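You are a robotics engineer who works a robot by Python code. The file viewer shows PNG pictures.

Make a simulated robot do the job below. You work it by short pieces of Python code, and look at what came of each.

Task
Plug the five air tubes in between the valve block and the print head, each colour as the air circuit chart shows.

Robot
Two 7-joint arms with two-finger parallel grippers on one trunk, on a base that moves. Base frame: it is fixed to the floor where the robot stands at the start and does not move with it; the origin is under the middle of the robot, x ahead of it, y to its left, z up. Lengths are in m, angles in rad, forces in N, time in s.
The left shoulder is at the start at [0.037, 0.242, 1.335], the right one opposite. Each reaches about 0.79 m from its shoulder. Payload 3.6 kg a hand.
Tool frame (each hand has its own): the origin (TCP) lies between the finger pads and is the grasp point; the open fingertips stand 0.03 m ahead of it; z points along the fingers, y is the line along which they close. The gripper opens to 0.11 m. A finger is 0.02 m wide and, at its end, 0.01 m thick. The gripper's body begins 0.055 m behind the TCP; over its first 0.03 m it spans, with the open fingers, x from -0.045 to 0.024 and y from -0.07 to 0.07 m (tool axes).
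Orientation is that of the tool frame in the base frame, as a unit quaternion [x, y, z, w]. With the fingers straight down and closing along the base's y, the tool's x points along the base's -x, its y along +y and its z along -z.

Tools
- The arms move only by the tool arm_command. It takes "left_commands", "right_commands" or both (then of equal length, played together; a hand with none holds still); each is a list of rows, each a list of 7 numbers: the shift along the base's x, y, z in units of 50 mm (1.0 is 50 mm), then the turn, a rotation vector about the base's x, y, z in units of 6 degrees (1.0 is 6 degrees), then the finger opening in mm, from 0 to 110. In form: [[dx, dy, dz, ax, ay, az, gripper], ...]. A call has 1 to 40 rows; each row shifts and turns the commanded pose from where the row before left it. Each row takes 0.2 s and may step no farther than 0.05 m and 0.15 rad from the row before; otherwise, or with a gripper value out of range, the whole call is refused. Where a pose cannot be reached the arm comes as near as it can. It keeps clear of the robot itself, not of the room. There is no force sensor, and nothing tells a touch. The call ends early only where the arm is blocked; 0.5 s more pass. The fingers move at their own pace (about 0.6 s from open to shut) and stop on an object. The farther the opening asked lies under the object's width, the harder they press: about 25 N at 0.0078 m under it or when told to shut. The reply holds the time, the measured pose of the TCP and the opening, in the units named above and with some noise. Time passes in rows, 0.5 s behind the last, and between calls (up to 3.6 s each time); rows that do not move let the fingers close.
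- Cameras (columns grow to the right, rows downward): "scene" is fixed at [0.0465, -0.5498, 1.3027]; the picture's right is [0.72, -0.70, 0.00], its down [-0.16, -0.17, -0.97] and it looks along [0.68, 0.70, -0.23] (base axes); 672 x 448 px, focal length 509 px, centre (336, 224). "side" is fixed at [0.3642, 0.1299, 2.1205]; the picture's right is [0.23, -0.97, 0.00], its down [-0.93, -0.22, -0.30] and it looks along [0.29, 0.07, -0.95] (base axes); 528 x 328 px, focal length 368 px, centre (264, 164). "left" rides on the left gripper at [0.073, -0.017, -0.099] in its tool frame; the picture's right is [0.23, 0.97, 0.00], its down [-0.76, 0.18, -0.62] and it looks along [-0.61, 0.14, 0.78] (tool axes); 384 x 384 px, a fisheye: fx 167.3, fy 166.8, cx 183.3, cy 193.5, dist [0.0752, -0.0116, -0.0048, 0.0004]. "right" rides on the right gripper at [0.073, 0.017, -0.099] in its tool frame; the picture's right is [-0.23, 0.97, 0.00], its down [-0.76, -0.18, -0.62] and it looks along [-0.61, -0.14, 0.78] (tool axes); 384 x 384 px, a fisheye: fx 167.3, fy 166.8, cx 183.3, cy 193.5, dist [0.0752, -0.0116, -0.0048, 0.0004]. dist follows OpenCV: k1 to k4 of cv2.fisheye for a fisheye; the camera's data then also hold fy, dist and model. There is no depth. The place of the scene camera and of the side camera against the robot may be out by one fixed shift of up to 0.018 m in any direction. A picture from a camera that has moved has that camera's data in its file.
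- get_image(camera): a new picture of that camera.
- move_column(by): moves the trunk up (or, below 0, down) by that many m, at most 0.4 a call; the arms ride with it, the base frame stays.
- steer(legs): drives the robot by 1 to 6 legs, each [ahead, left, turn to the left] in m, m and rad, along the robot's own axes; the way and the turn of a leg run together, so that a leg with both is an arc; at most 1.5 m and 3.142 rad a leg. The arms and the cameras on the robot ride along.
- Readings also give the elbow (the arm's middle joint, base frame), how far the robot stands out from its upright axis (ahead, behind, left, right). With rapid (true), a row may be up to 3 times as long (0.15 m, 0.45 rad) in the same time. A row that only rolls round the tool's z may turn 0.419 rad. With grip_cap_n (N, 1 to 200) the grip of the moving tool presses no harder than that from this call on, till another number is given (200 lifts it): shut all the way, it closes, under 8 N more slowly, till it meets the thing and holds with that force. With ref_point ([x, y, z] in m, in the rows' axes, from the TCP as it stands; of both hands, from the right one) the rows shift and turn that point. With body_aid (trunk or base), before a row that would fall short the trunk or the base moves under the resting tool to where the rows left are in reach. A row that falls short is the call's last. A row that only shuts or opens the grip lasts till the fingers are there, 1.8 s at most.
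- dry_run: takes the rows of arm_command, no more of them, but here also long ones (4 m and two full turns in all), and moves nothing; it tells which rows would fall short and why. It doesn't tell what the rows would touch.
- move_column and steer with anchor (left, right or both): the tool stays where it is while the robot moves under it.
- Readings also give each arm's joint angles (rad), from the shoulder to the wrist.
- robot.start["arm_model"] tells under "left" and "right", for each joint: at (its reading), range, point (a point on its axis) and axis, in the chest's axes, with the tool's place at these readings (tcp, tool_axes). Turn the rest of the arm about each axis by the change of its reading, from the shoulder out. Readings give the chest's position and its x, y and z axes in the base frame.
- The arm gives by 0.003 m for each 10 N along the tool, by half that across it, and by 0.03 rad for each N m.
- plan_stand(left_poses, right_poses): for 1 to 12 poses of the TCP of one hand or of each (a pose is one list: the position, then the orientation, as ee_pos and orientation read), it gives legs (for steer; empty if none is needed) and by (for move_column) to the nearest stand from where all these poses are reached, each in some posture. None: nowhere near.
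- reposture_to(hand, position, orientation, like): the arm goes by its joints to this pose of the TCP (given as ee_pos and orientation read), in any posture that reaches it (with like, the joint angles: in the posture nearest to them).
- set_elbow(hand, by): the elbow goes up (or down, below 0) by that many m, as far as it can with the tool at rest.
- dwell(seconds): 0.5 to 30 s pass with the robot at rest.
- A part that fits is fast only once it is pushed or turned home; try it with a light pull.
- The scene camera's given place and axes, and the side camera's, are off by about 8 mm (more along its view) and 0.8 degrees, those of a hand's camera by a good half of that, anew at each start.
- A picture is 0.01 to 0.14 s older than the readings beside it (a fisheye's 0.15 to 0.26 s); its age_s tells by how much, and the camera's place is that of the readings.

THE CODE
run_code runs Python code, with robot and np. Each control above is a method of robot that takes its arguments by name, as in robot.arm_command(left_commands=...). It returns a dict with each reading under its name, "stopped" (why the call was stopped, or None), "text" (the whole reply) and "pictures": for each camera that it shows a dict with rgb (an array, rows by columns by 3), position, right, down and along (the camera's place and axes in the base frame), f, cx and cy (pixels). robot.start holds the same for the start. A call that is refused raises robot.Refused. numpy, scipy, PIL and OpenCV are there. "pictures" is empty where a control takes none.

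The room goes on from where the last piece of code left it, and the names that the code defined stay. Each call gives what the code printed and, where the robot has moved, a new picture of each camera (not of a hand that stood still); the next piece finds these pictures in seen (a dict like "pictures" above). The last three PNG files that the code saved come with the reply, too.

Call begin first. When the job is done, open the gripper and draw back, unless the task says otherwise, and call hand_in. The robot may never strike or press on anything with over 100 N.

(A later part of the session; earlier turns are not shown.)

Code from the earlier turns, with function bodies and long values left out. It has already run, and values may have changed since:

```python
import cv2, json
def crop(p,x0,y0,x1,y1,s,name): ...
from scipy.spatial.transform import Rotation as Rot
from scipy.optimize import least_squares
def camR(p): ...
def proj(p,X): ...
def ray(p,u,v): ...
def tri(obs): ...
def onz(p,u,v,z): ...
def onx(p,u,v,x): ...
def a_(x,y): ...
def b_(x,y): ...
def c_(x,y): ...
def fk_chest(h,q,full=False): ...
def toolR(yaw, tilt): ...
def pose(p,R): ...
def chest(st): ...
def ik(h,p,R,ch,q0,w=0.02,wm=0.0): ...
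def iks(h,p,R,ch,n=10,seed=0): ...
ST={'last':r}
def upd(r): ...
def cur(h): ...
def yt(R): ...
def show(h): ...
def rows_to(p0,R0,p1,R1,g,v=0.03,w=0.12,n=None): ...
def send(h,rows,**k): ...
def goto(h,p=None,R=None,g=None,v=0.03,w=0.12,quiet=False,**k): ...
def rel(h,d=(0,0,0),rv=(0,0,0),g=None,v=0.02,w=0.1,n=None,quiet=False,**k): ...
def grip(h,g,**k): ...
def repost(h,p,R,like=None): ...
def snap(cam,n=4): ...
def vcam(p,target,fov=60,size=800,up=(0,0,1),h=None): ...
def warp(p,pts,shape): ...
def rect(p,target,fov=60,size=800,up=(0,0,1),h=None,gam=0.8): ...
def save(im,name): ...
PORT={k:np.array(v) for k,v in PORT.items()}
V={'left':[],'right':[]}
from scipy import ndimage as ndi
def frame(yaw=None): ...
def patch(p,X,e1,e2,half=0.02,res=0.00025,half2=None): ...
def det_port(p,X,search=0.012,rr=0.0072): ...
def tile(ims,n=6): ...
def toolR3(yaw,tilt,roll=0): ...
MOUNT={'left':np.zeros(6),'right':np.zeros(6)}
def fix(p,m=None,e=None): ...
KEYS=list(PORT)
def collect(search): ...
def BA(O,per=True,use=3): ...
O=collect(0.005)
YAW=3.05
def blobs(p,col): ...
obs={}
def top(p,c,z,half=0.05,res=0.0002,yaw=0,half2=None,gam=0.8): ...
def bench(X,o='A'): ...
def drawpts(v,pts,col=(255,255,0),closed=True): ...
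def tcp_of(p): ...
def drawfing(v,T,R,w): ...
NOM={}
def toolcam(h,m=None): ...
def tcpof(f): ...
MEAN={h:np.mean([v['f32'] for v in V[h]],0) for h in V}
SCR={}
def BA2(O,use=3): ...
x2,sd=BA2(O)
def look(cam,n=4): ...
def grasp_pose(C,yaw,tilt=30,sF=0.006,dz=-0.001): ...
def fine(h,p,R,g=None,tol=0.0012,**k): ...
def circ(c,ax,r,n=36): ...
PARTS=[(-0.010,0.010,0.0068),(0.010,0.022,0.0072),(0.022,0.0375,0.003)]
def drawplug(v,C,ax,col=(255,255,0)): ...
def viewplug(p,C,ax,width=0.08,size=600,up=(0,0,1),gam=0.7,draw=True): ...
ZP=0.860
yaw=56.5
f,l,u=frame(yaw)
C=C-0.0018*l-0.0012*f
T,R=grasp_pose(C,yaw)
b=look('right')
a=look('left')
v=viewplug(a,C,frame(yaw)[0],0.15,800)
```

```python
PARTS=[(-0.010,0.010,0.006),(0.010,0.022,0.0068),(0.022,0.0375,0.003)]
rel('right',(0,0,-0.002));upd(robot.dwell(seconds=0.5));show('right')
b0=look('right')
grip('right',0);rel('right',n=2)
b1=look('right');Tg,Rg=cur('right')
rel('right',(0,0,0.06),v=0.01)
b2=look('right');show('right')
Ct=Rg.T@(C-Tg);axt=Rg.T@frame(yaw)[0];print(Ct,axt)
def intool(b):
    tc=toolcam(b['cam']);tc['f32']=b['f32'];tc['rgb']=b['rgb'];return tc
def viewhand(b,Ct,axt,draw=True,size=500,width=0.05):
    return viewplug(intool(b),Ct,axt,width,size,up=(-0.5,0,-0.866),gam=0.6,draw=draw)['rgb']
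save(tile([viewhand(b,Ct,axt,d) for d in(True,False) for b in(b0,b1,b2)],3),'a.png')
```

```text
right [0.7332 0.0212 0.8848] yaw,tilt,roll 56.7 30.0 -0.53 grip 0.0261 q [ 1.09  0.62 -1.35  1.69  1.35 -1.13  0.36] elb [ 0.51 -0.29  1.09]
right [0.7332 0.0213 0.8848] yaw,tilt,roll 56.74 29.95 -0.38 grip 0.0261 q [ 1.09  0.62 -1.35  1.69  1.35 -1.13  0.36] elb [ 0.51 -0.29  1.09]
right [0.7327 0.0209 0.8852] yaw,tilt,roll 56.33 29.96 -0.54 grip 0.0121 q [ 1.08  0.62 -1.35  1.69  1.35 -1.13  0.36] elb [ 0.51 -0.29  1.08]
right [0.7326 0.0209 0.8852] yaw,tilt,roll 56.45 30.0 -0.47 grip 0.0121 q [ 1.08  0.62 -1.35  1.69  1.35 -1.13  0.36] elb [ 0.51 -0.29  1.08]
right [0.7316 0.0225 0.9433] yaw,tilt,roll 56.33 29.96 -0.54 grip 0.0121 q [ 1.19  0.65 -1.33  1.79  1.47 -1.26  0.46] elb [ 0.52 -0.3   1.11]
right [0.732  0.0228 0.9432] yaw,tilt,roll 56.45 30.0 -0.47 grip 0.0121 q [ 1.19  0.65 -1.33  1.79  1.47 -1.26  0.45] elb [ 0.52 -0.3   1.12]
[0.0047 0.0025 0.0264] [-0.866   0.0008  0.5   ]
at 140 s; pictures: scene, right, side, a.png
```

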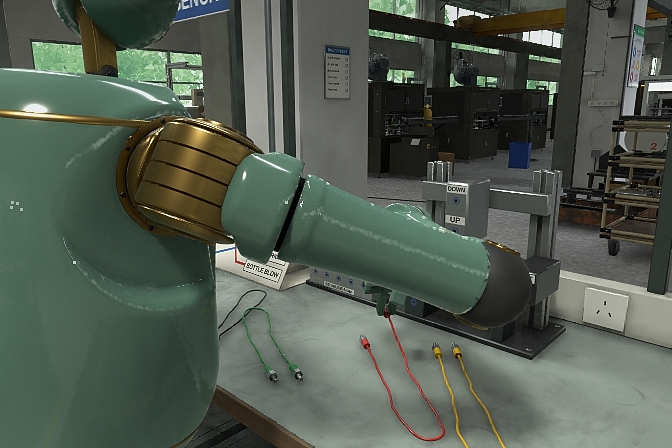

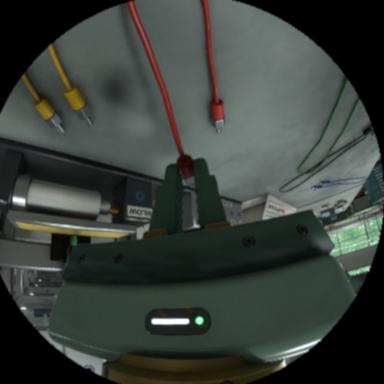

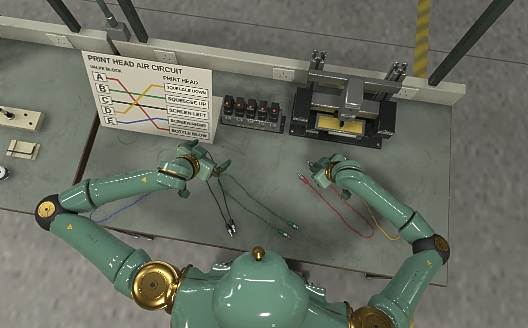

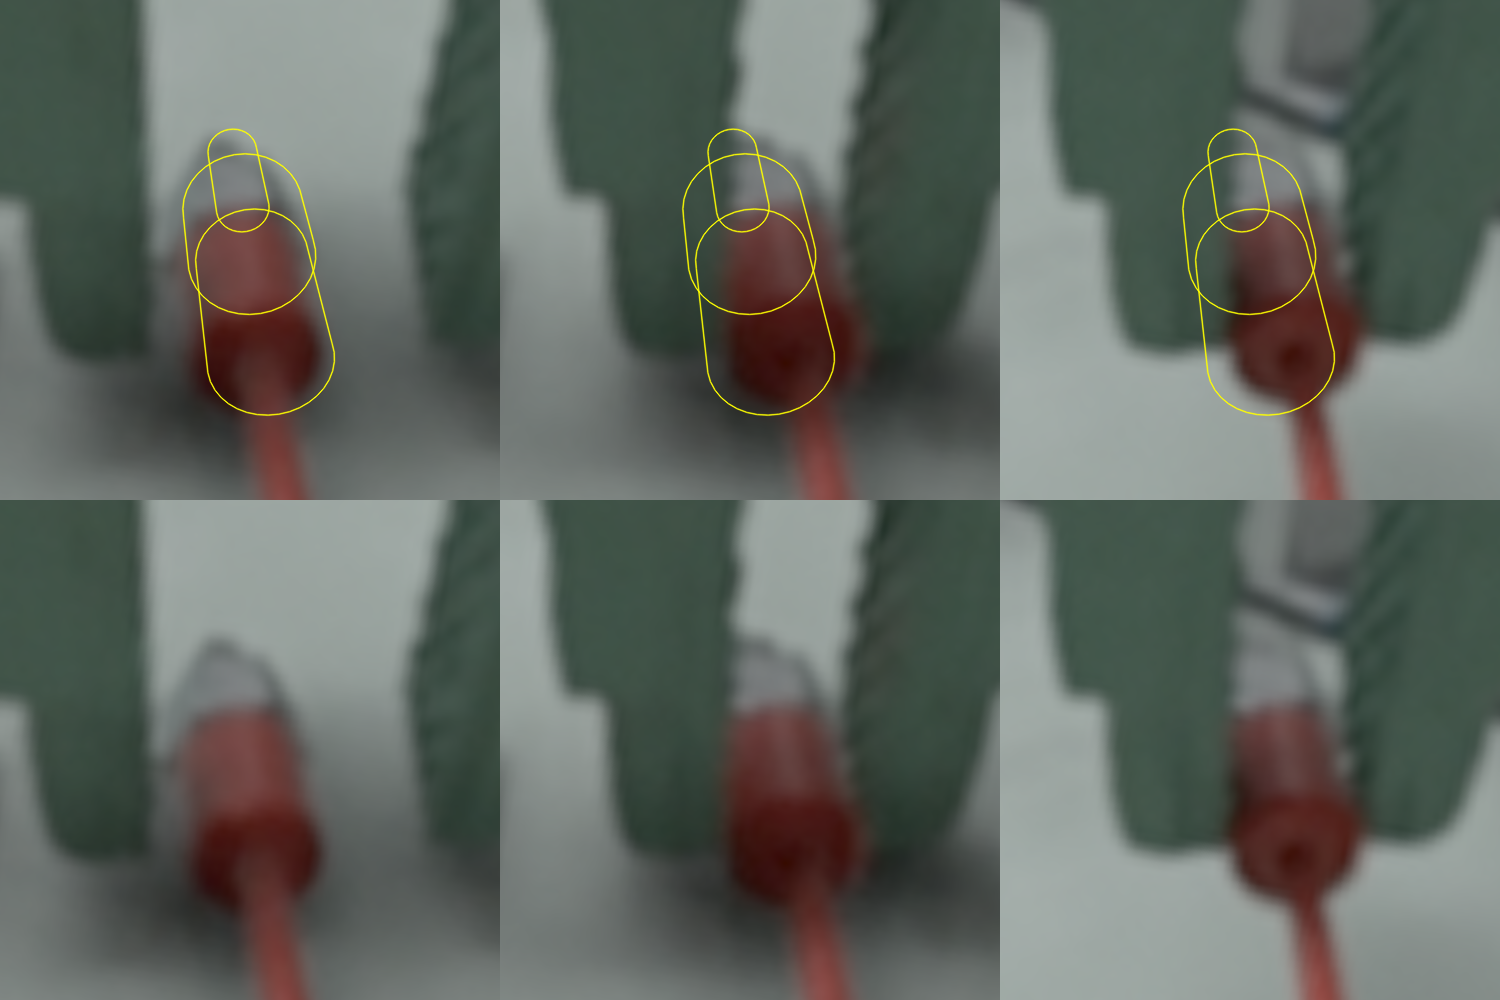

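```python
HOLD={'right':(np.array([0.0040,0.0,0.0258]),np.array([-0.866,0,0.5]))}
LT=0.037
def ins_pose(h,k,gap,R=None):
    Ct,axt=HOLD[h];n,l,u=frame()
    if R is None:R=toolR(YAW,np.degrees(np.arctan2(axt[2],-axt[0])))
    return PORT[k]-n*gap-R@(Ct+LT*axt),R
T,R=ins_pose('right','BLOW',0.06)
goto('right',T+[0,0,0.02],R,v=0.015,w=0.08)
T,R=ins_pose('right','BLOW',0.02)
goto('right',T,R,v=0.008)
goto('left',(0.72,0.25,1.02),toolR(-55,50),0,quiet=True)
goto('left',(0.765,0.20,0.975),toolR(-60,55),0)
b=look('right');a=look('left');show('right')
def plugw(h,TR=None):
    T,R=TR or cur(h);return T+R@HOLD[h][0],R@HOLD[h][1]
def drawport(v,k,col=(0,255,255)):
    for r in(0.003,0.0075):drawpts(v,circ(PORT[k],frame()[0],r),col)
Cw,aw=plugw('right',tcpof(b))
v=viewplug(b,Cw,aw,0.07,700);drawport(v,'BLOW')
v2=viewplug(a,Cw,aw,0.12,700);drawport(v2,'BLOW');drawfing(v2,*tcpof(b),0.012)
save(tile([v['rgb'],v2['rgb'],viewplug(b,Cw,aw,0.07,700,draw=False)['rgb'],viewplug(a,Cw,aw,0.12,700,draw=False)['rgb']],2),'a.png')
```

```text
right [0.7614 0.0561 0.9393] yaw,tilt,roll 3.37 29.8 0.17 grip 0.0121 q [ 1.21  0.37 -1.38  1.68  1.18 -1.72  1.74] elb [ 0.55 -0.22  1.1 ]
right [0.804  0.0576 0.9197] yaw,tilt,roll 2.91 30.01 -0.19 grip 0.0121 q [ 1.2   0.29 -1.37  1.45  1.11 -1.58  1.59] elb [ 0.56 -0.19  1.1 ]
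!! off by [ 0.0003 -0.0055 -0.0026]
time_s: 145.8
left_ee_pos: [0.7203, 0.2445, 1.0174]
left_orientation: [0.418, 0.804, -0.193, 0.376]
left_grip_width: 0.0
left_joint angles: [1.471, 0.991, -1.637, 2.035, 1.354, -0.632, 0.374]
left_elbow: [0.4735, 0.5987, 1.1901]
right_ee_pos: [0.8038, 0.0578, 0.9196]
right_orientation: [-0.025, 0.966, 0.006, 0.259]
right_grip_width: 0.0121
right_joint angles: [1.204, 0.293, -1.37, 1.456, 1.115, -1
!! off by [-0.0007  0.0062  0.0027]
time_s: 146.9
left_ee_pos: [0.7643, 0.2062, 0.9777]
left_orientation: [0.444, 0.769, -0.232, 0.398]
left_grip_width: 0.0
left_joint angles: [1.414, 0.806, -1.681, 1.756, 1.571, -0.415, -0.052]
left_elbow: [0.5087, 0.5572, 1.1684]
right_ee_pos: [0.8036, 0.0578, 0.9199]
right_orientation: [-0.025, 0.966, 0.006, 0.259]
right_grip_width: 0.0121
right_joint angles: [1.206, 0.293, -1.368, 1.459, 1.117, 
left [0.7643 0.2062 0.9777] yaw,tilt,roll -60.1 54.84 -0.19 grip 0.0 q [ 1.41  0.81 -1.68  1.76  1.57 -0.42 -0.05] elb [0.51 0.56 1.17]
right [0.8039 0.0577 0.9195] yaw,tilt,roll 2.94 30.02 -0.08 grip 0.0121 q [ 1.21  0.29 -1.37  1.46  1.12 -1.58  1.59] elb [ 0.56 -0.19  1.1 ]
at 151 s; pictures: scene, right, left, side, a.png
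```

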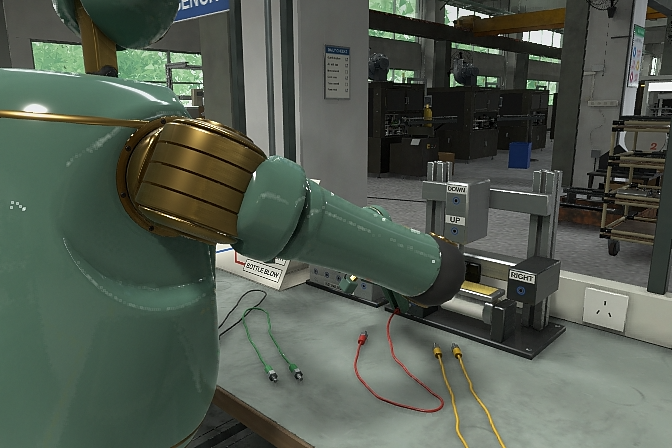

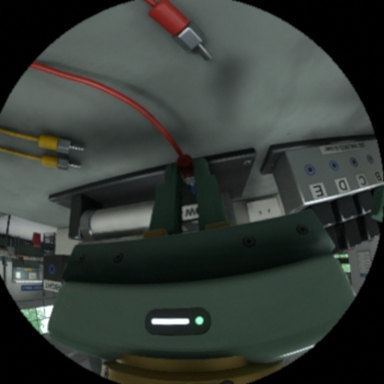

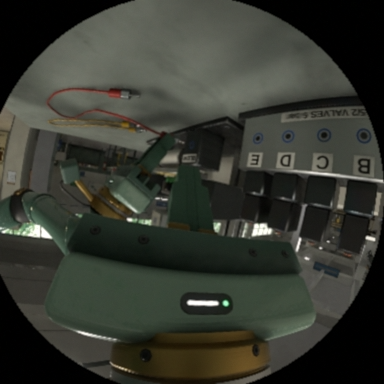

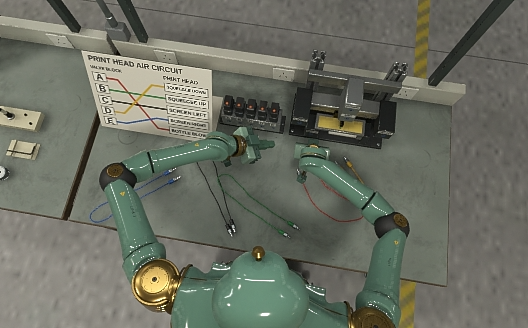

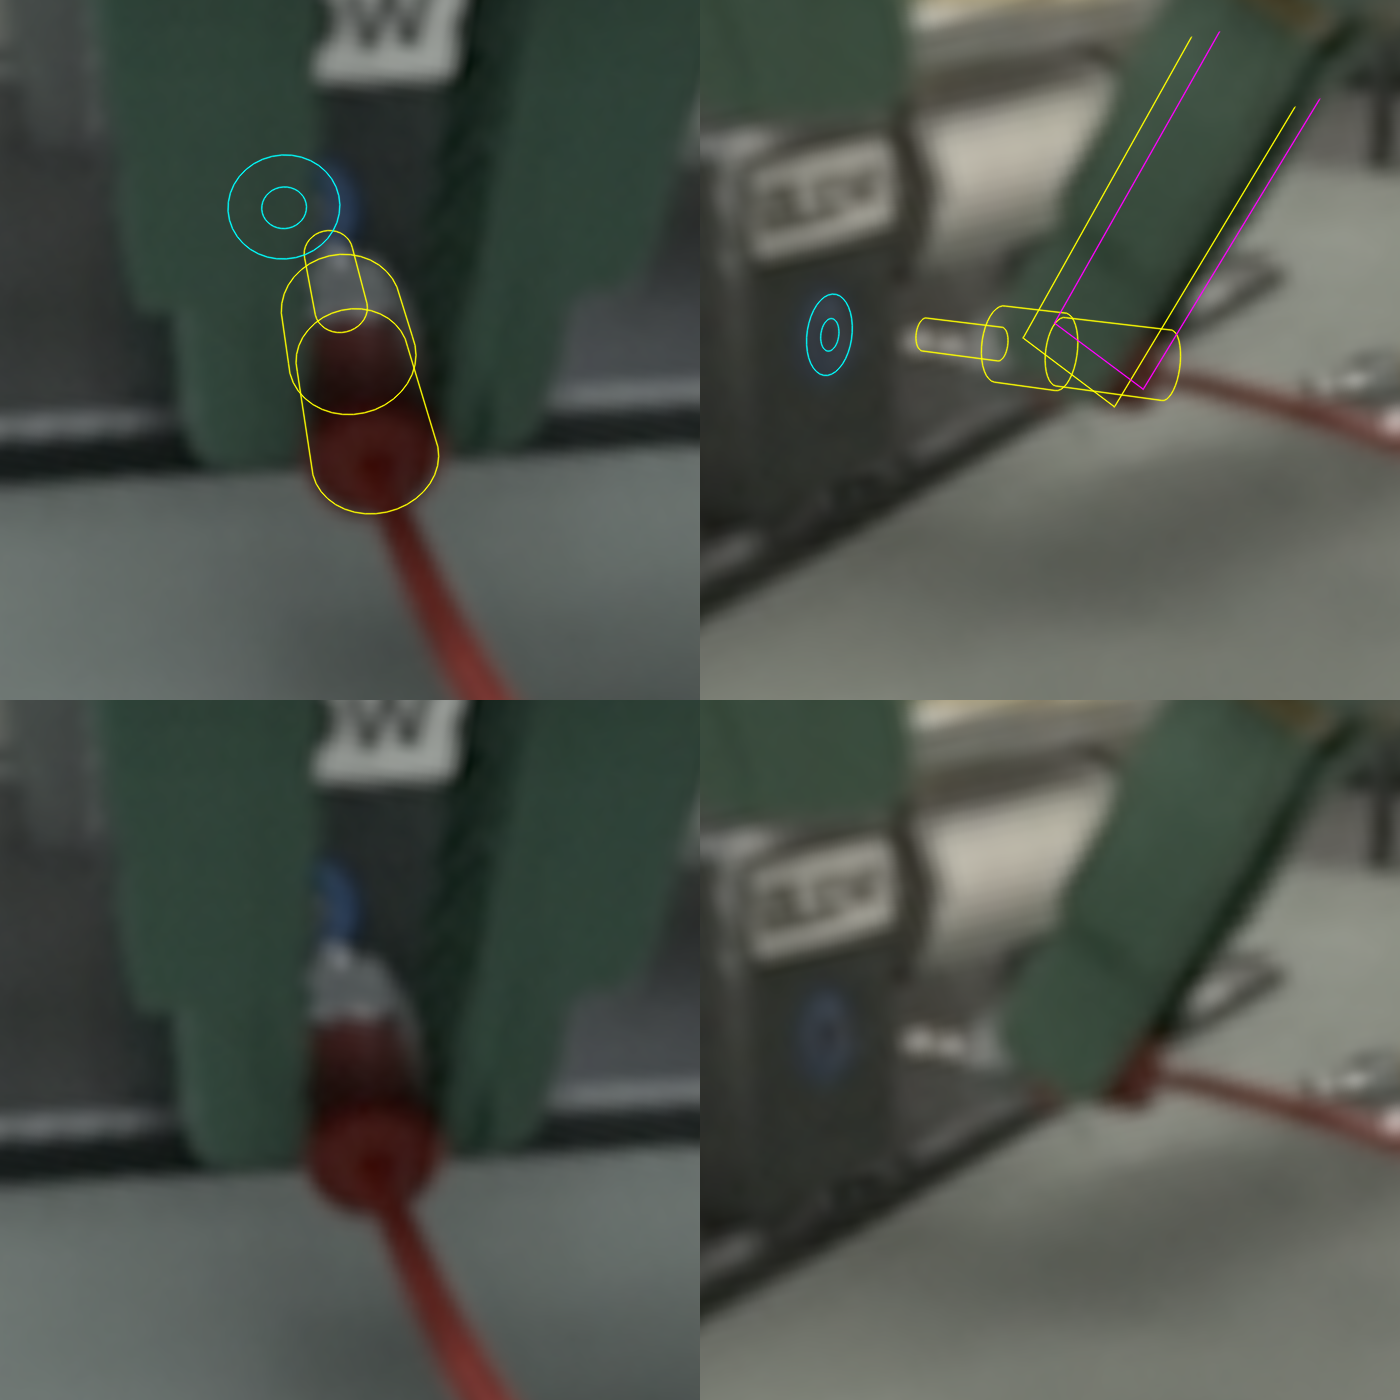

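```python
USED=set()
def localize(p,search=0.005,verbose=True,skip=()):
    f=fix(p);D_=[]
    for k in KEYS:
        if k in USED or k in skip:continue
        uv=proj(f,PORT[k])[0];d=PORT[k]-f['position']
        if np.hypot(*(uv-[190,193]))>182 or d[0]/np.linalg.norm(d)<0.35 or np.linalg.norm(d)>0.36:continue
        d=det_port(f,PORT[k],search)
        if d and d['s']>3.5 and d['s2']>8 and np.linalg.norm(d['X']-d['X2'])<0.0009:D_.append((k,d))
    def res(e,raw=False):
        g=fix(p,None,e);r=np.ravel([proj(g,PORT[k])[0]-d['uv'] for k,d in D_])
        return r if raw else np.r_[r/0.15,e[:3]/0.001,e[3:]/0.0015]
    s=least_squares(res,np.zeros(6),loss='soft_l1',x_scale=0.001);g=fix(p,None,s.x);g['loc']=D_
    sd=np.sqrt(np.diag(np.linalg.inv(s.jac.T@s.jac)))
    if verbose:print('loc',p['cam'],[k for k,d in D_],'e',(s.x*1000).round(2),'res',res(s.x,True).round(2),'sd',(sd[:3]*1000).round(2))
    return g
def tcpvis(g):
    tc=toolcam(g['cam']);R=camR(g)@camR(tc).T;return g['position']-R@tc['position'],R
bl=localize(b);al=localize(a)
print(tcpvis(bl)[0],tcpof(b)[0],cur('right')[0],yt(tcpvis(bl)[1]))
def duo(bl,al,h,k,name='a.png',w2=0.09):
    TR=tcpvis(bl);Cw,aw=plugw(h,TR)
    v=viewplug(bl,Cw,aw,0.06,700);drawport(v,k);L=[v['rgb'],viewplug(bl,Cw,aw,0.06,700,draw=False)['rgb']]
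    if al is not None:
        v2=viewplug(al,Cw,aw,w2,700);drawport(v2,k);drawfing(v2,*TR,0.012);L+=[v2['rgb'],viewplug(al,Cw,aw,w2,700,draw=False)['rgb']]
    save(tile(L,2),name);print('tip in port frame mm',(bench(Cw+LT*aw,k)*1000).round(2),'axis',np.degrees([aw@frame()[1],aw[2]]).round(2))
duo(bl,al,'right','BLOW')
```

```text
loc right ['E', 'RIGHT', 'D'] e [ 0.4   1.51  0.59 -0.56 -0.17  0.85] res [ 0.02 -0.01  0.03  0.03 -0.01 -0.  ] sd [0.22 0.64 0.32]
loc left ['E', 'B', 'C', 'D'] e [-0.35 -0.83  0.25 -0.53 -0.06 -0.29] res [-0.07  0.07 -0.02  0.01  0.01 -0.07  0.05  0.  ] sd [0.39 0.31 0.31]
[0.8041 0.0576 0.9205] [0.8037 0.056  0.9199] [0.8039 0.0577 0.9195] (np.float64(2.93), np.float64(29.98), np.float64(-0.15))
tip in port frame mm [-17.58  -2.71   1.7 ] axis [-0.12 -0.02]
at 151 s; pictures: a.png
```

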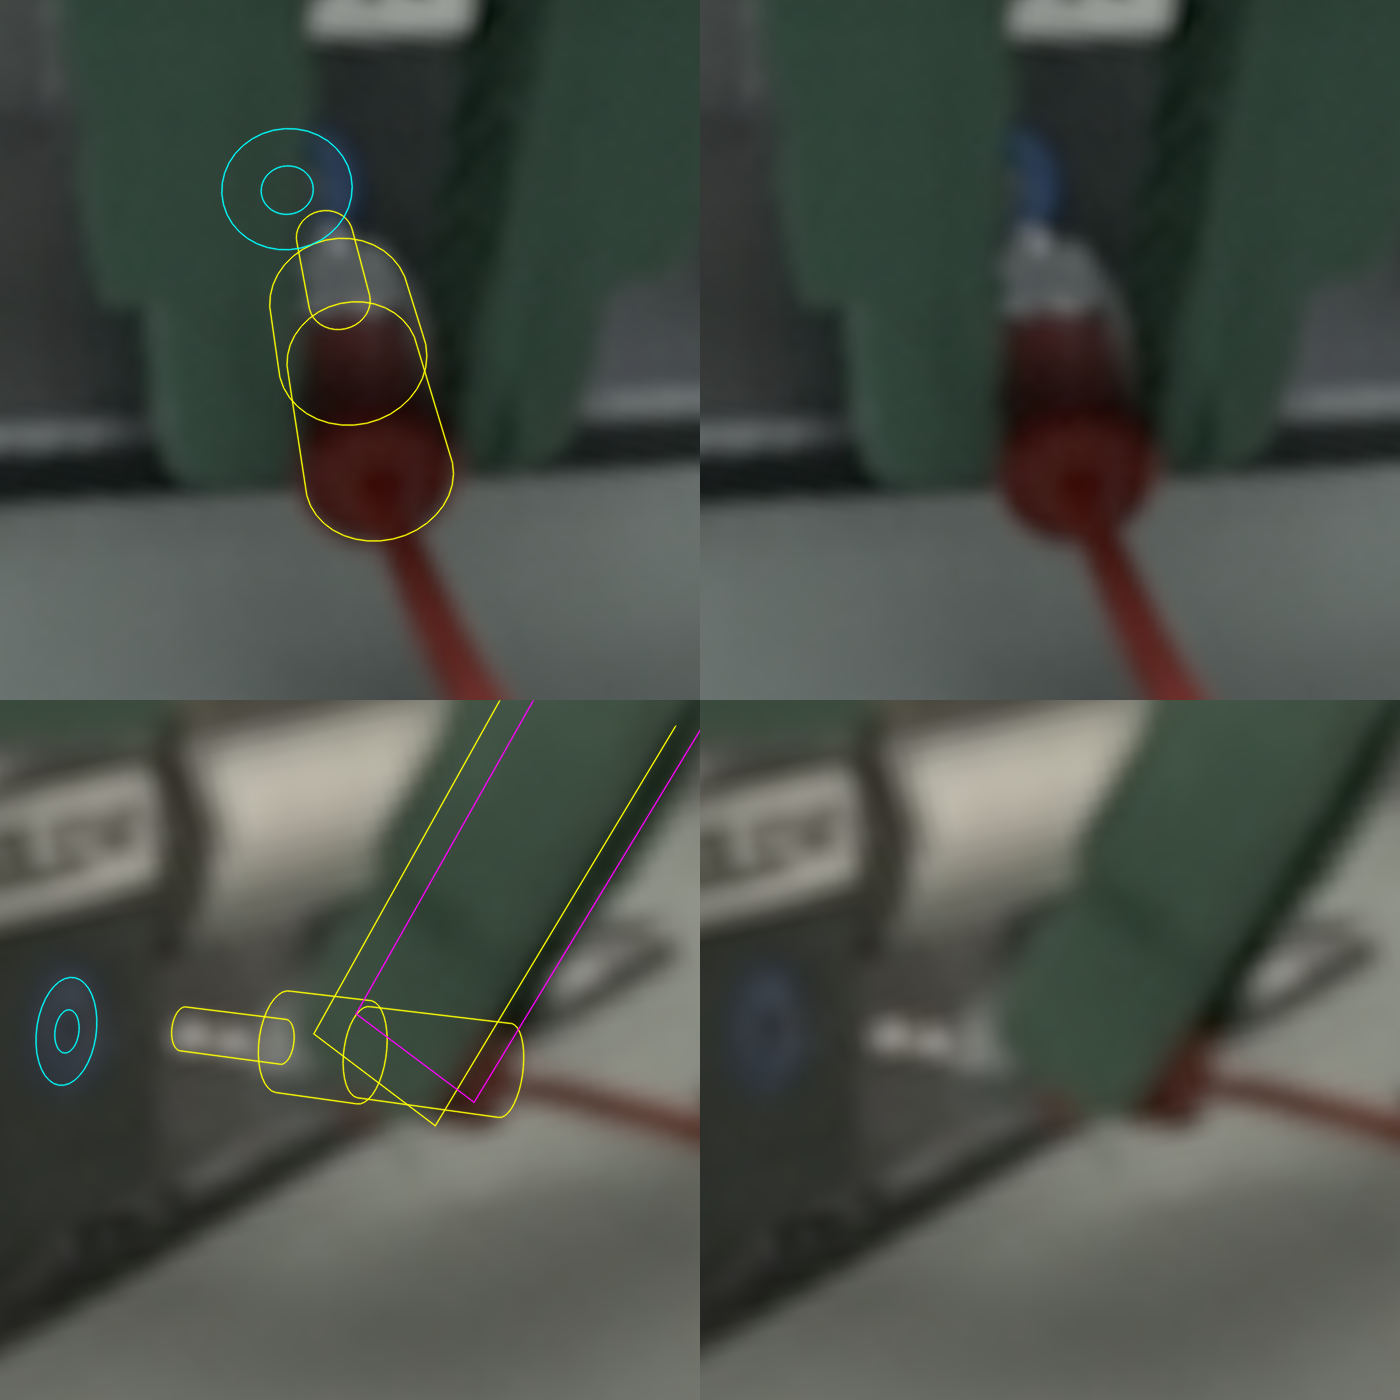

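```python
UPT=np.array([-0.5,0,-0.866])
Ct,axt=HOLD['right'];HOLD['right']=(Ct+0.0015*axt-0.0012*UPT,axt)
def bmove(h,fw=0,lf=0,up=0,v=0.004,**k):
    n,l,u=frame();return rel(h,(n*fw+l*lf+u*up)/1000,v=v,quiet=True,**k)
def tipoff(h,k,bl):
    Cw,aw=plugw(h,tcpvis(bl));return bench(Cw+LT*aw,k)*1000
bmove('right',9,2.7,-0.5)
bl=localize(look('right'));al=localize(look('left'));print(tcpvis(bl)[0],tcpof(bl)[0],cur('right')[0])
duo(bl,al,'right','BLOW')
```

```text
loc right ['E', 'RIGHT', 'C', 'D'] e [-0.23  1.27 -0.09  0.42  0.12  0.65] res [ 0.01  0.01  0.01 -0.02 -0.01 -0.04  0.02  0.03] sd [0.18 0.52 0.29]
loc left ['E', 'C', 'D'] e [-0.36 -0.82  0.25 -0.6  -0.06 -0.21] res [-0.05  0.06 -0.01 -0.07  0.04  0.03] sd [0.55 0.34 0.36]
[0.8122 0.0615 0.9188] [0.8124 0.0601 0.9189] [0.8103 0.0618 0.9192]
tip in port frame mm [-7.83  0.72 -1.25] axis [-0.19 -0.02]
at 156 s; pictures: scene, right, side, a.png
```

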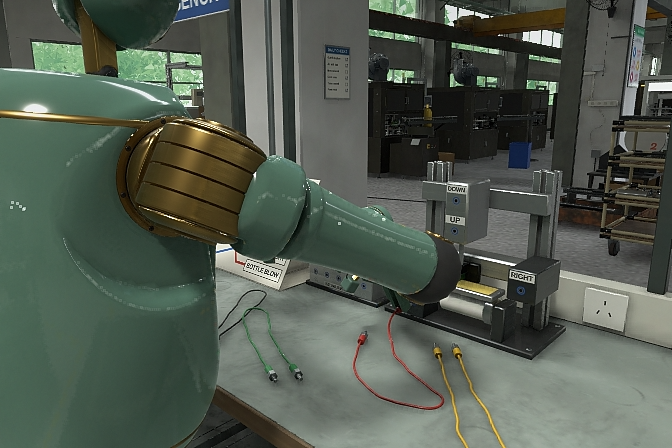

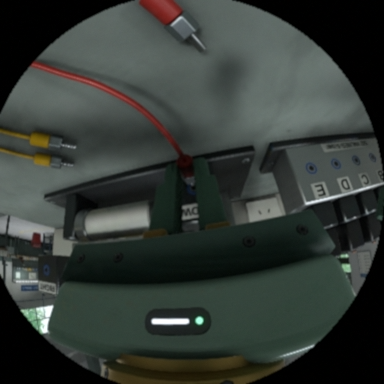

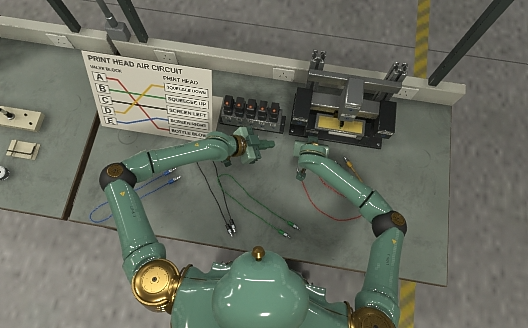

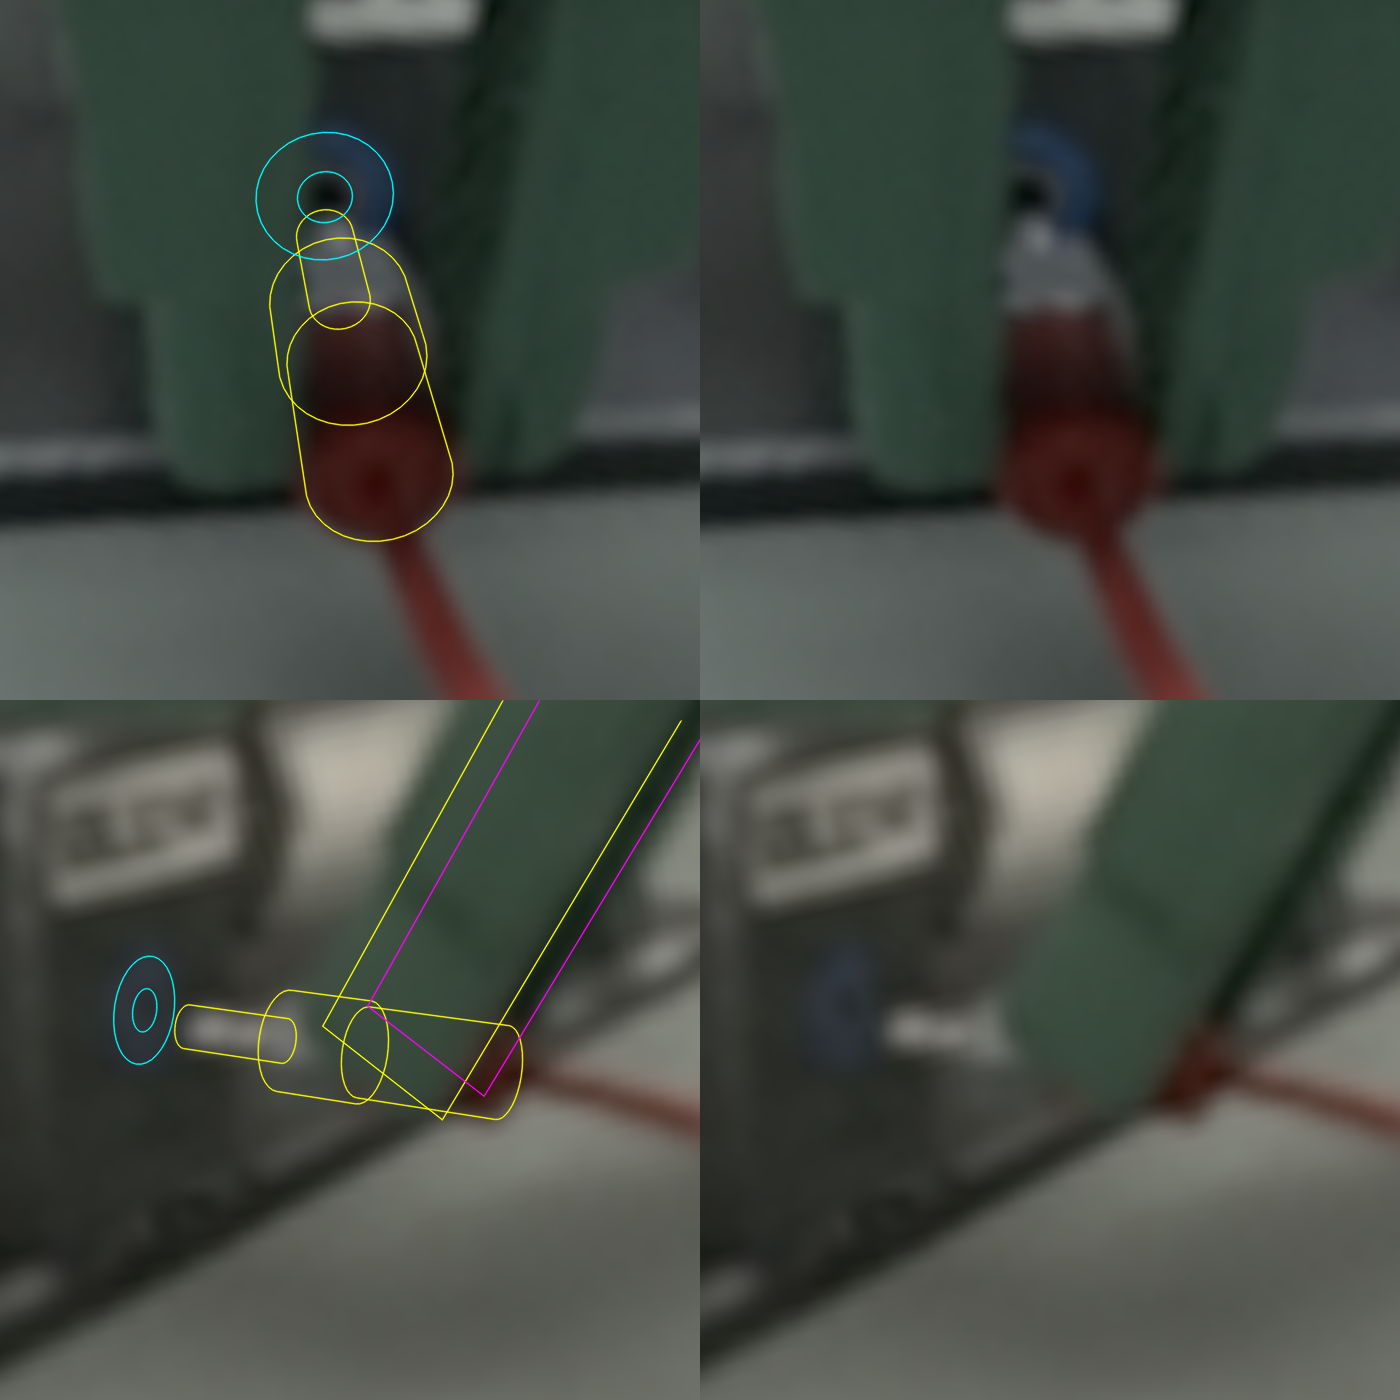

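```python
def servo(h,k,gap,tol=0.35,n=5,gain=0.85):
    for i in range(n+1):
        bl=localize(look(h,3),verbose=False);o=tipoff(h,k,bl);print(' tip',o.round(2),[a for a,d in bl['loc']])
        if len(bl['loc'])<1:print('no ports');break
        if (np.hypot(o[1],o[2])<tol and abs(o[0]+gap)<1.2) or i==n:break
        bmove(h,(-gap-o[0])*gain,-o[1]*gain,-o[2]*gain)
    return bl
bl=servo('right','BLOW',3)
al=localize(look('left'));duo(bl,al,'right','BLOW')
```

```text
tip [-7.81  0.72 -1.26] ['E', 'RIGHT', 'C', 'D']
 tip [-3.96  1.09  0.43] ['E', 'RIGHT', 'C', 'D']
 tip [-2.92  0.31 -0.17] ['E', 'RIGHT', 'C', 'D']
 tip [-3.17 -0.27  0.25] ['E', 'RIGHT', 'D']
 tip [-3.09 -0.2   0.21] ['E', 'RIGHT', 'C', 'D']
loc left ['E', 'C', 'D'] e [-0.44 -0.81  0.26 -0.48 -0.05 -0.26] res [-0.05  0.04 -0.01 -0.05  0.03  0.02] sd [0.56 0.34 0.36]
tip in port frame mm [-3.09 -0.2   0.21] axis [-0.16 -0.05]
at 168 s; pictures: scene, right, side, a.png
```

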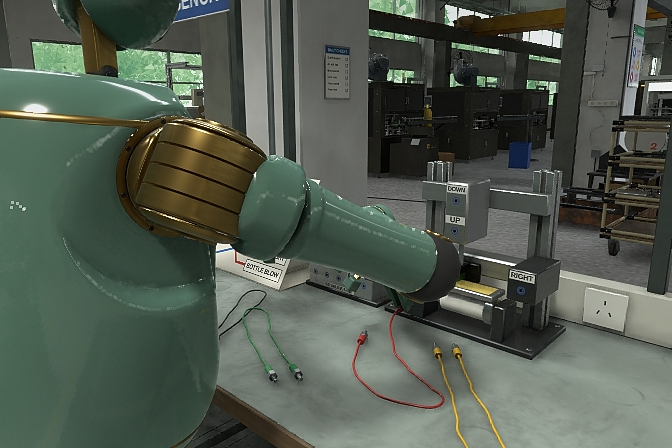

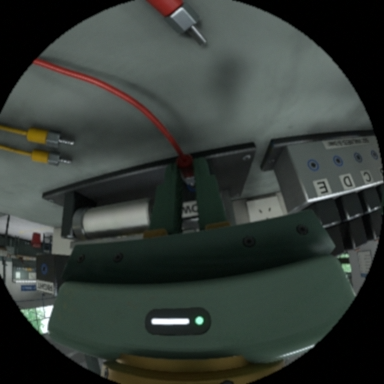

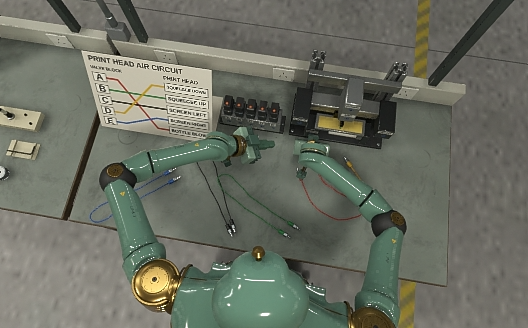

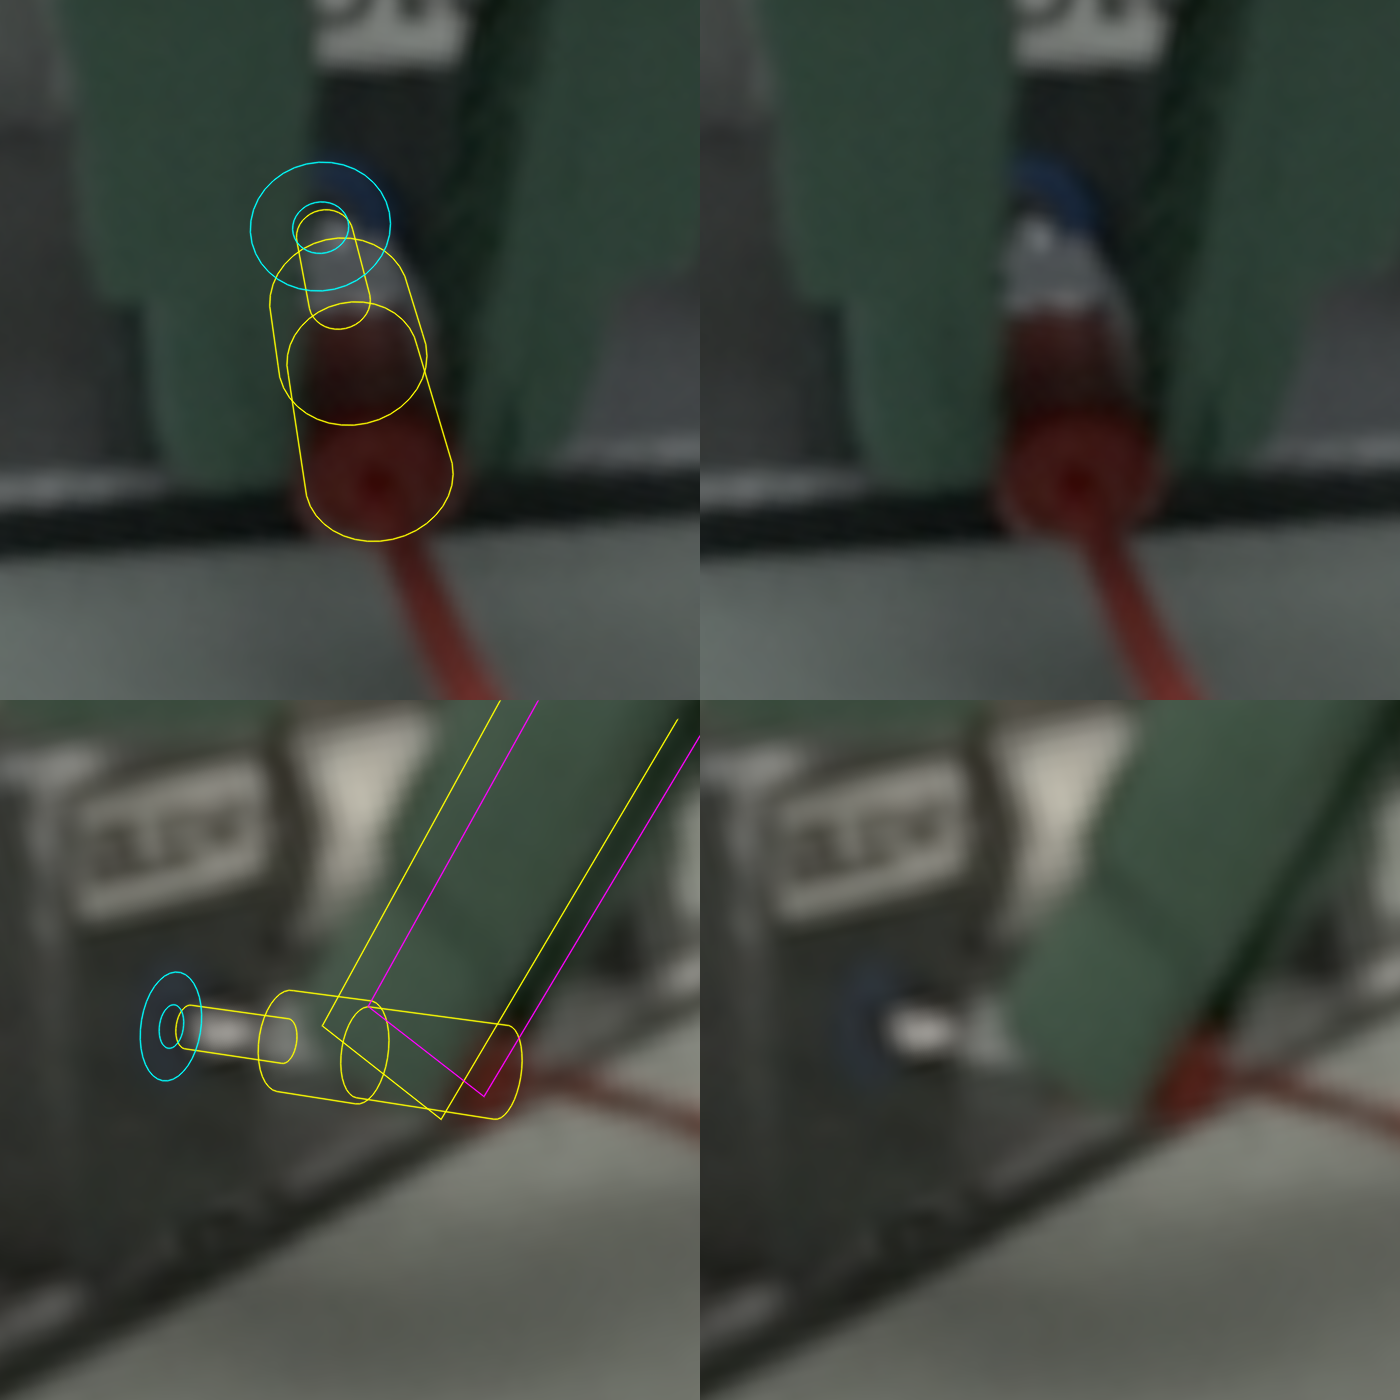

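```python
LOG=[]
def push(h,k,steps,maxlag=4,cmd0=None):
    bl=localize(look(h,2),verbose=False);o0=tipoff(h,k,bl);cmd=o0[0] if cmd0 is None else cmd0;ims=[viewhand(bl,*HOLD[h],draw=True,size=300)]
    for s in steps:
        r=bmove(h,s,v=0.0015);cmd+=s
        bl=localize(look(h,2),verbose=False);o=tipoff(h,k,bl);ims.append(viewhand(bl,*HOLD[h],draw=True,size=300))
        print('cmd %.1f'%cmd,'tip',o.round(2),'lag %.1f'%(cmd-o[0]),'ytr',np.array(yt(tcpvis(bl)[1])),'w',ST['last'][h+'_grip_width'],len(bl['loc']))
        if r['stopped'] or abs(cmd-o[0])>maxlag:break
    save(tile(ims,5),'b.png');ST['cmd']=cmd
    return bl
bl=push('right','BLOW',[3,3,3,3,3],maxlag=3.5)
al=localize(look('left'));duo(bl,al,'right','BLOW')
```

```text
cmd -0.1 tip [-1.04 -0.51 -0.33] lag 0.9 ytr [ 2.92 29.92 -0.17] w 0.0121 4
cmd 2.9 tip [ 1.81 -0.14  0.38] lag 1.1 ytr [ 2.96 30.07 -0.14] w 0.0121 3
cmd 5.9 tip [4.64 0.14 0.45] lag 1.2 ytr [ 2.98 30.07 -0.1 ] w 0.0121 4
cmd 8.9 tip [7.28 0.18 0.43] lag 1.6 ytr [ 3.   29.85 -0.17] w 0.0121 4
cmd 11.9 tip [9.3  0.31 0.39] lag 2.6 ytr [ 2.92 29.82 -0.2 ] w 0.0121 4
loc left ['E', 'C', 'D'] e [ 0.31 -0.26 -0.89 -0.25  0.2   0.13] res [ 0.    0.06 -0.08 -0.04  0.09 -0.02] sd [0.58 0.34 0.38]
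tip in port frame mm [9.3  0.31 0.39] axis [-0.12 -0.18]
at 179 s; pictures: scene, right, side, b.png, a.png
```

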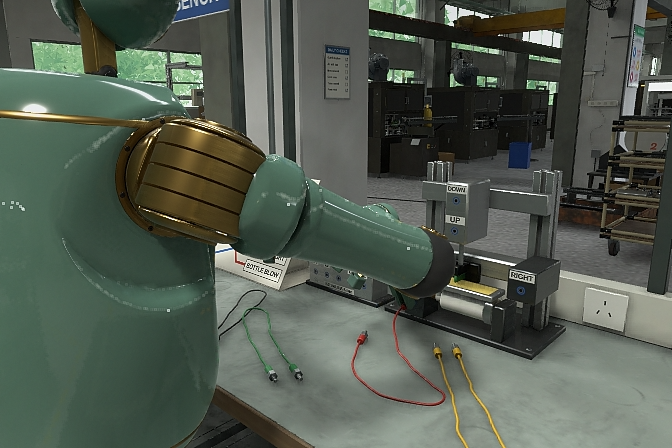

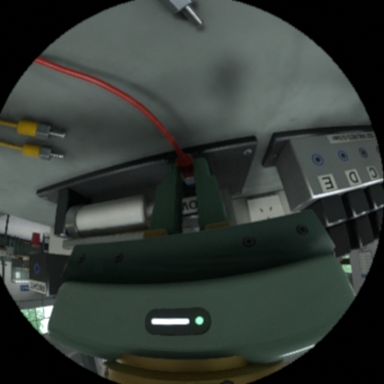

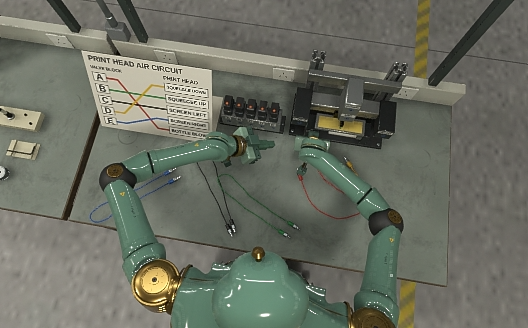

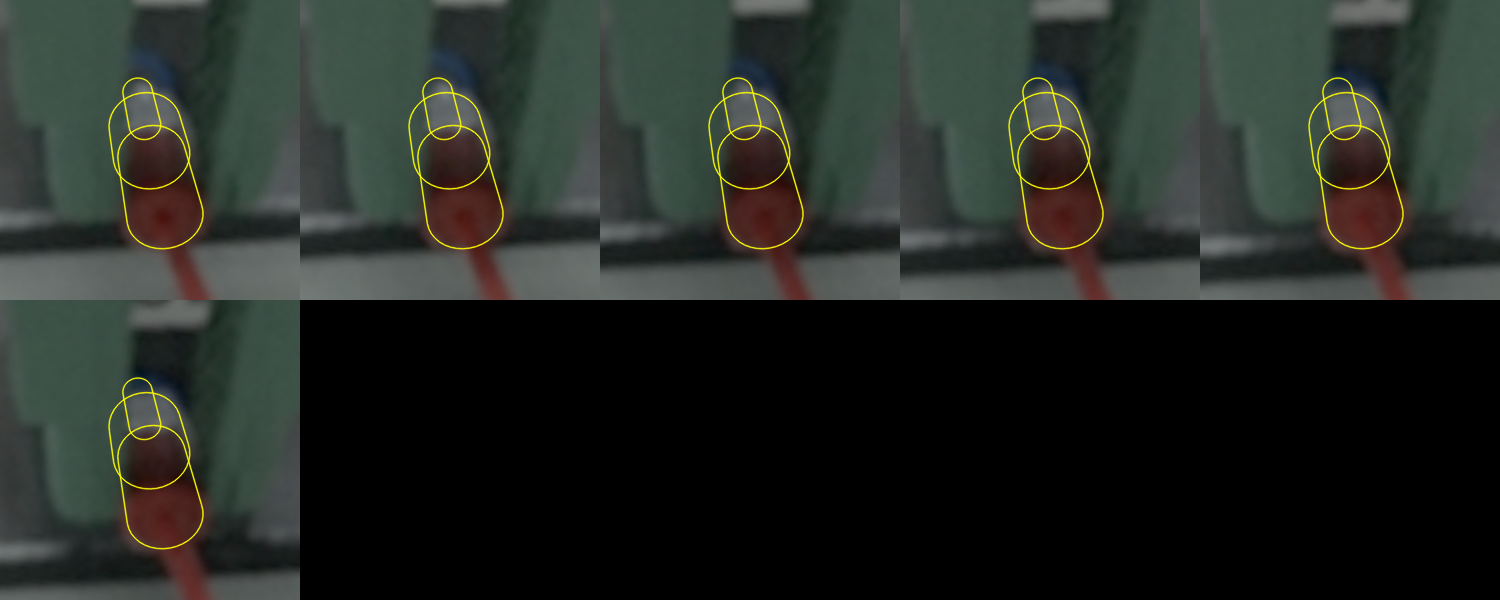

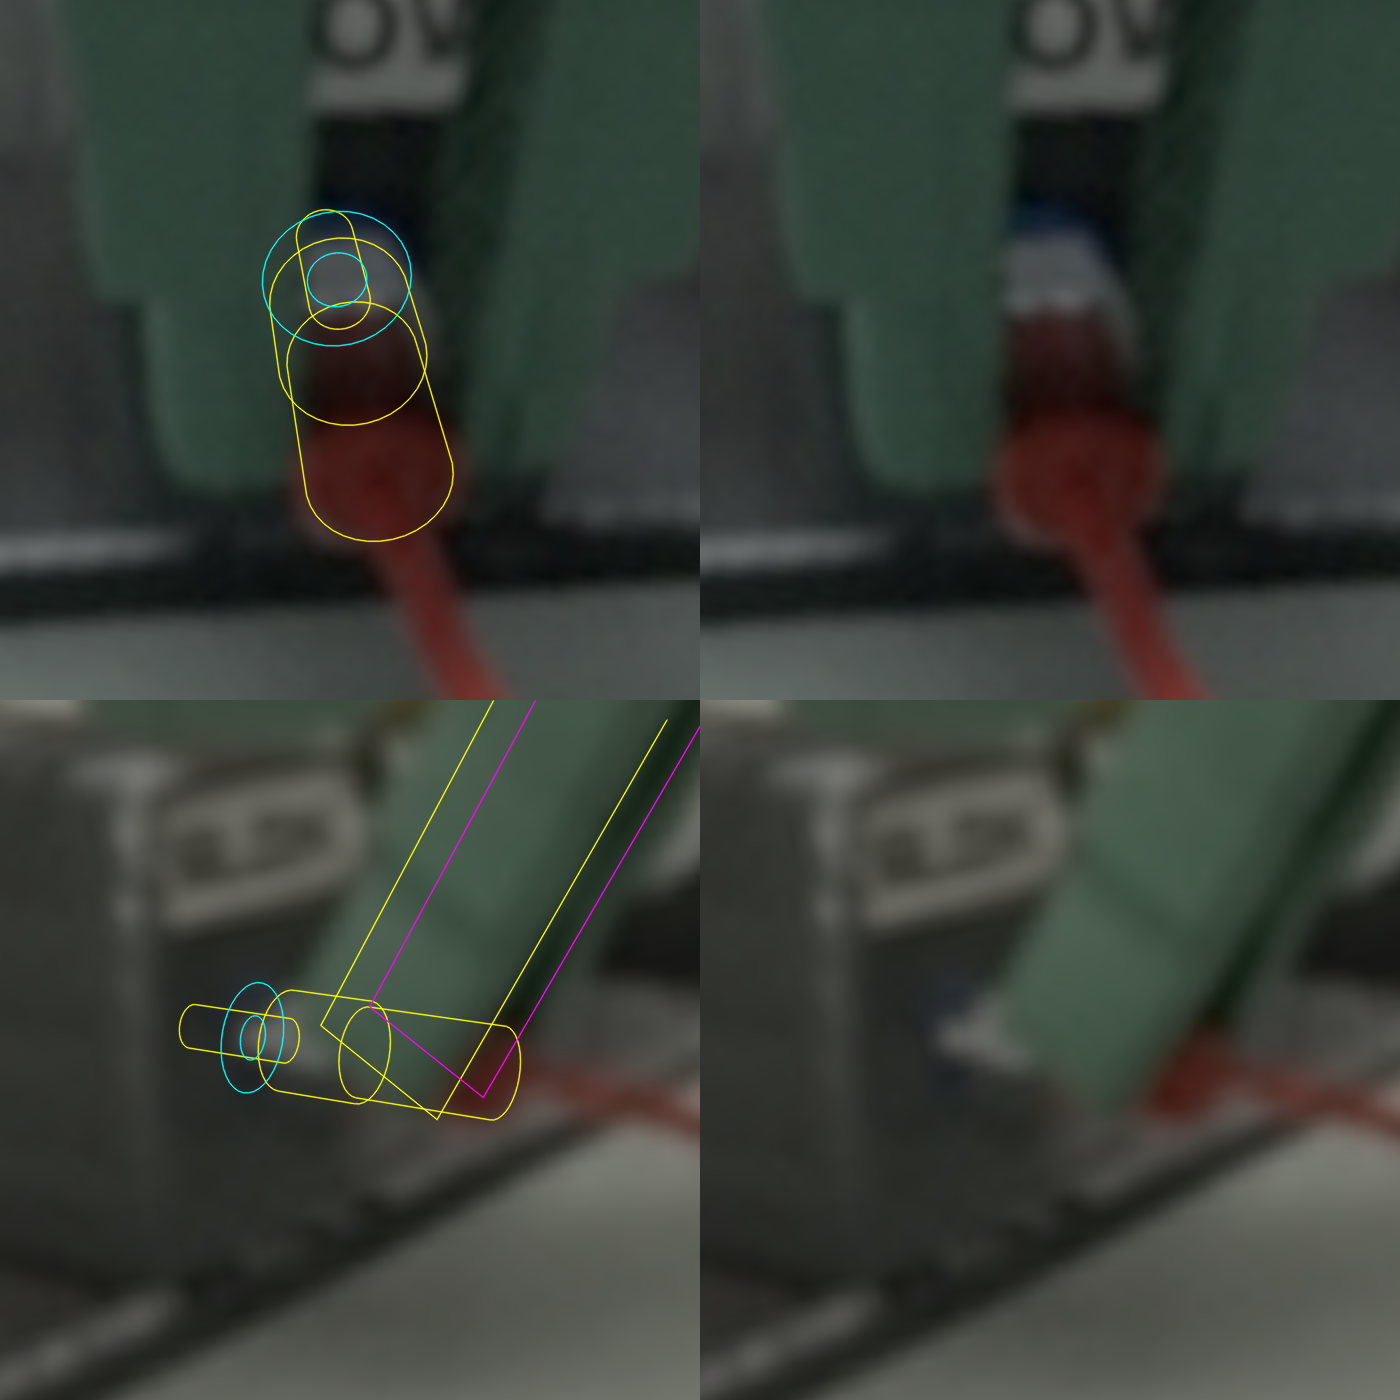

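```python
bl=push('right','BLOW',[2,2,2,2,2],maxlag=6,cmd0=ST['cmd'])
al=localize(look('left'));duo(bl,al,'right','BLOW')
```

```text
cmd 13.9 tip [10.26 -0.02  0.4 ] lag 3.6 ytr [ 3.   29.61 -0.2 ] w 0.0121 4
cmd 15.9 tip [11.51  0.42 -0.65] lag 4.4 ytr [ 2.88 29.52 -0.27] w 0.012 4
cmd 17.9 tip [13.4   0.24 -0.59] lag 4.5 ytr [ 2.87 29.49 -0.31] w 0.012 4
cmd 19.9 tip [15.34  0.26 -0.67] lag 4.5 ytr [ 2.87 29.35 -0.34] w 0.012 4
cmd 21.9 tip [15.41  0.35 -0.71] lag 6.5 ytr [ 2.84 29.21 -0.38] w 0.012 4
loc left ['E', 'C', 'D'] e [ 0.35  0.81 -0.11  0.34 -0.    0.21] res [-0.02 -0.04 -0.03  0.03  0.07 -0.  ] sd [0.55 0.34 0.36]
tip in port frame mm [15.41  0.35 -0.71] axis [-0.22 -0.79]
at 191 s; pictures: scene, right, side, b.png, a.png
```

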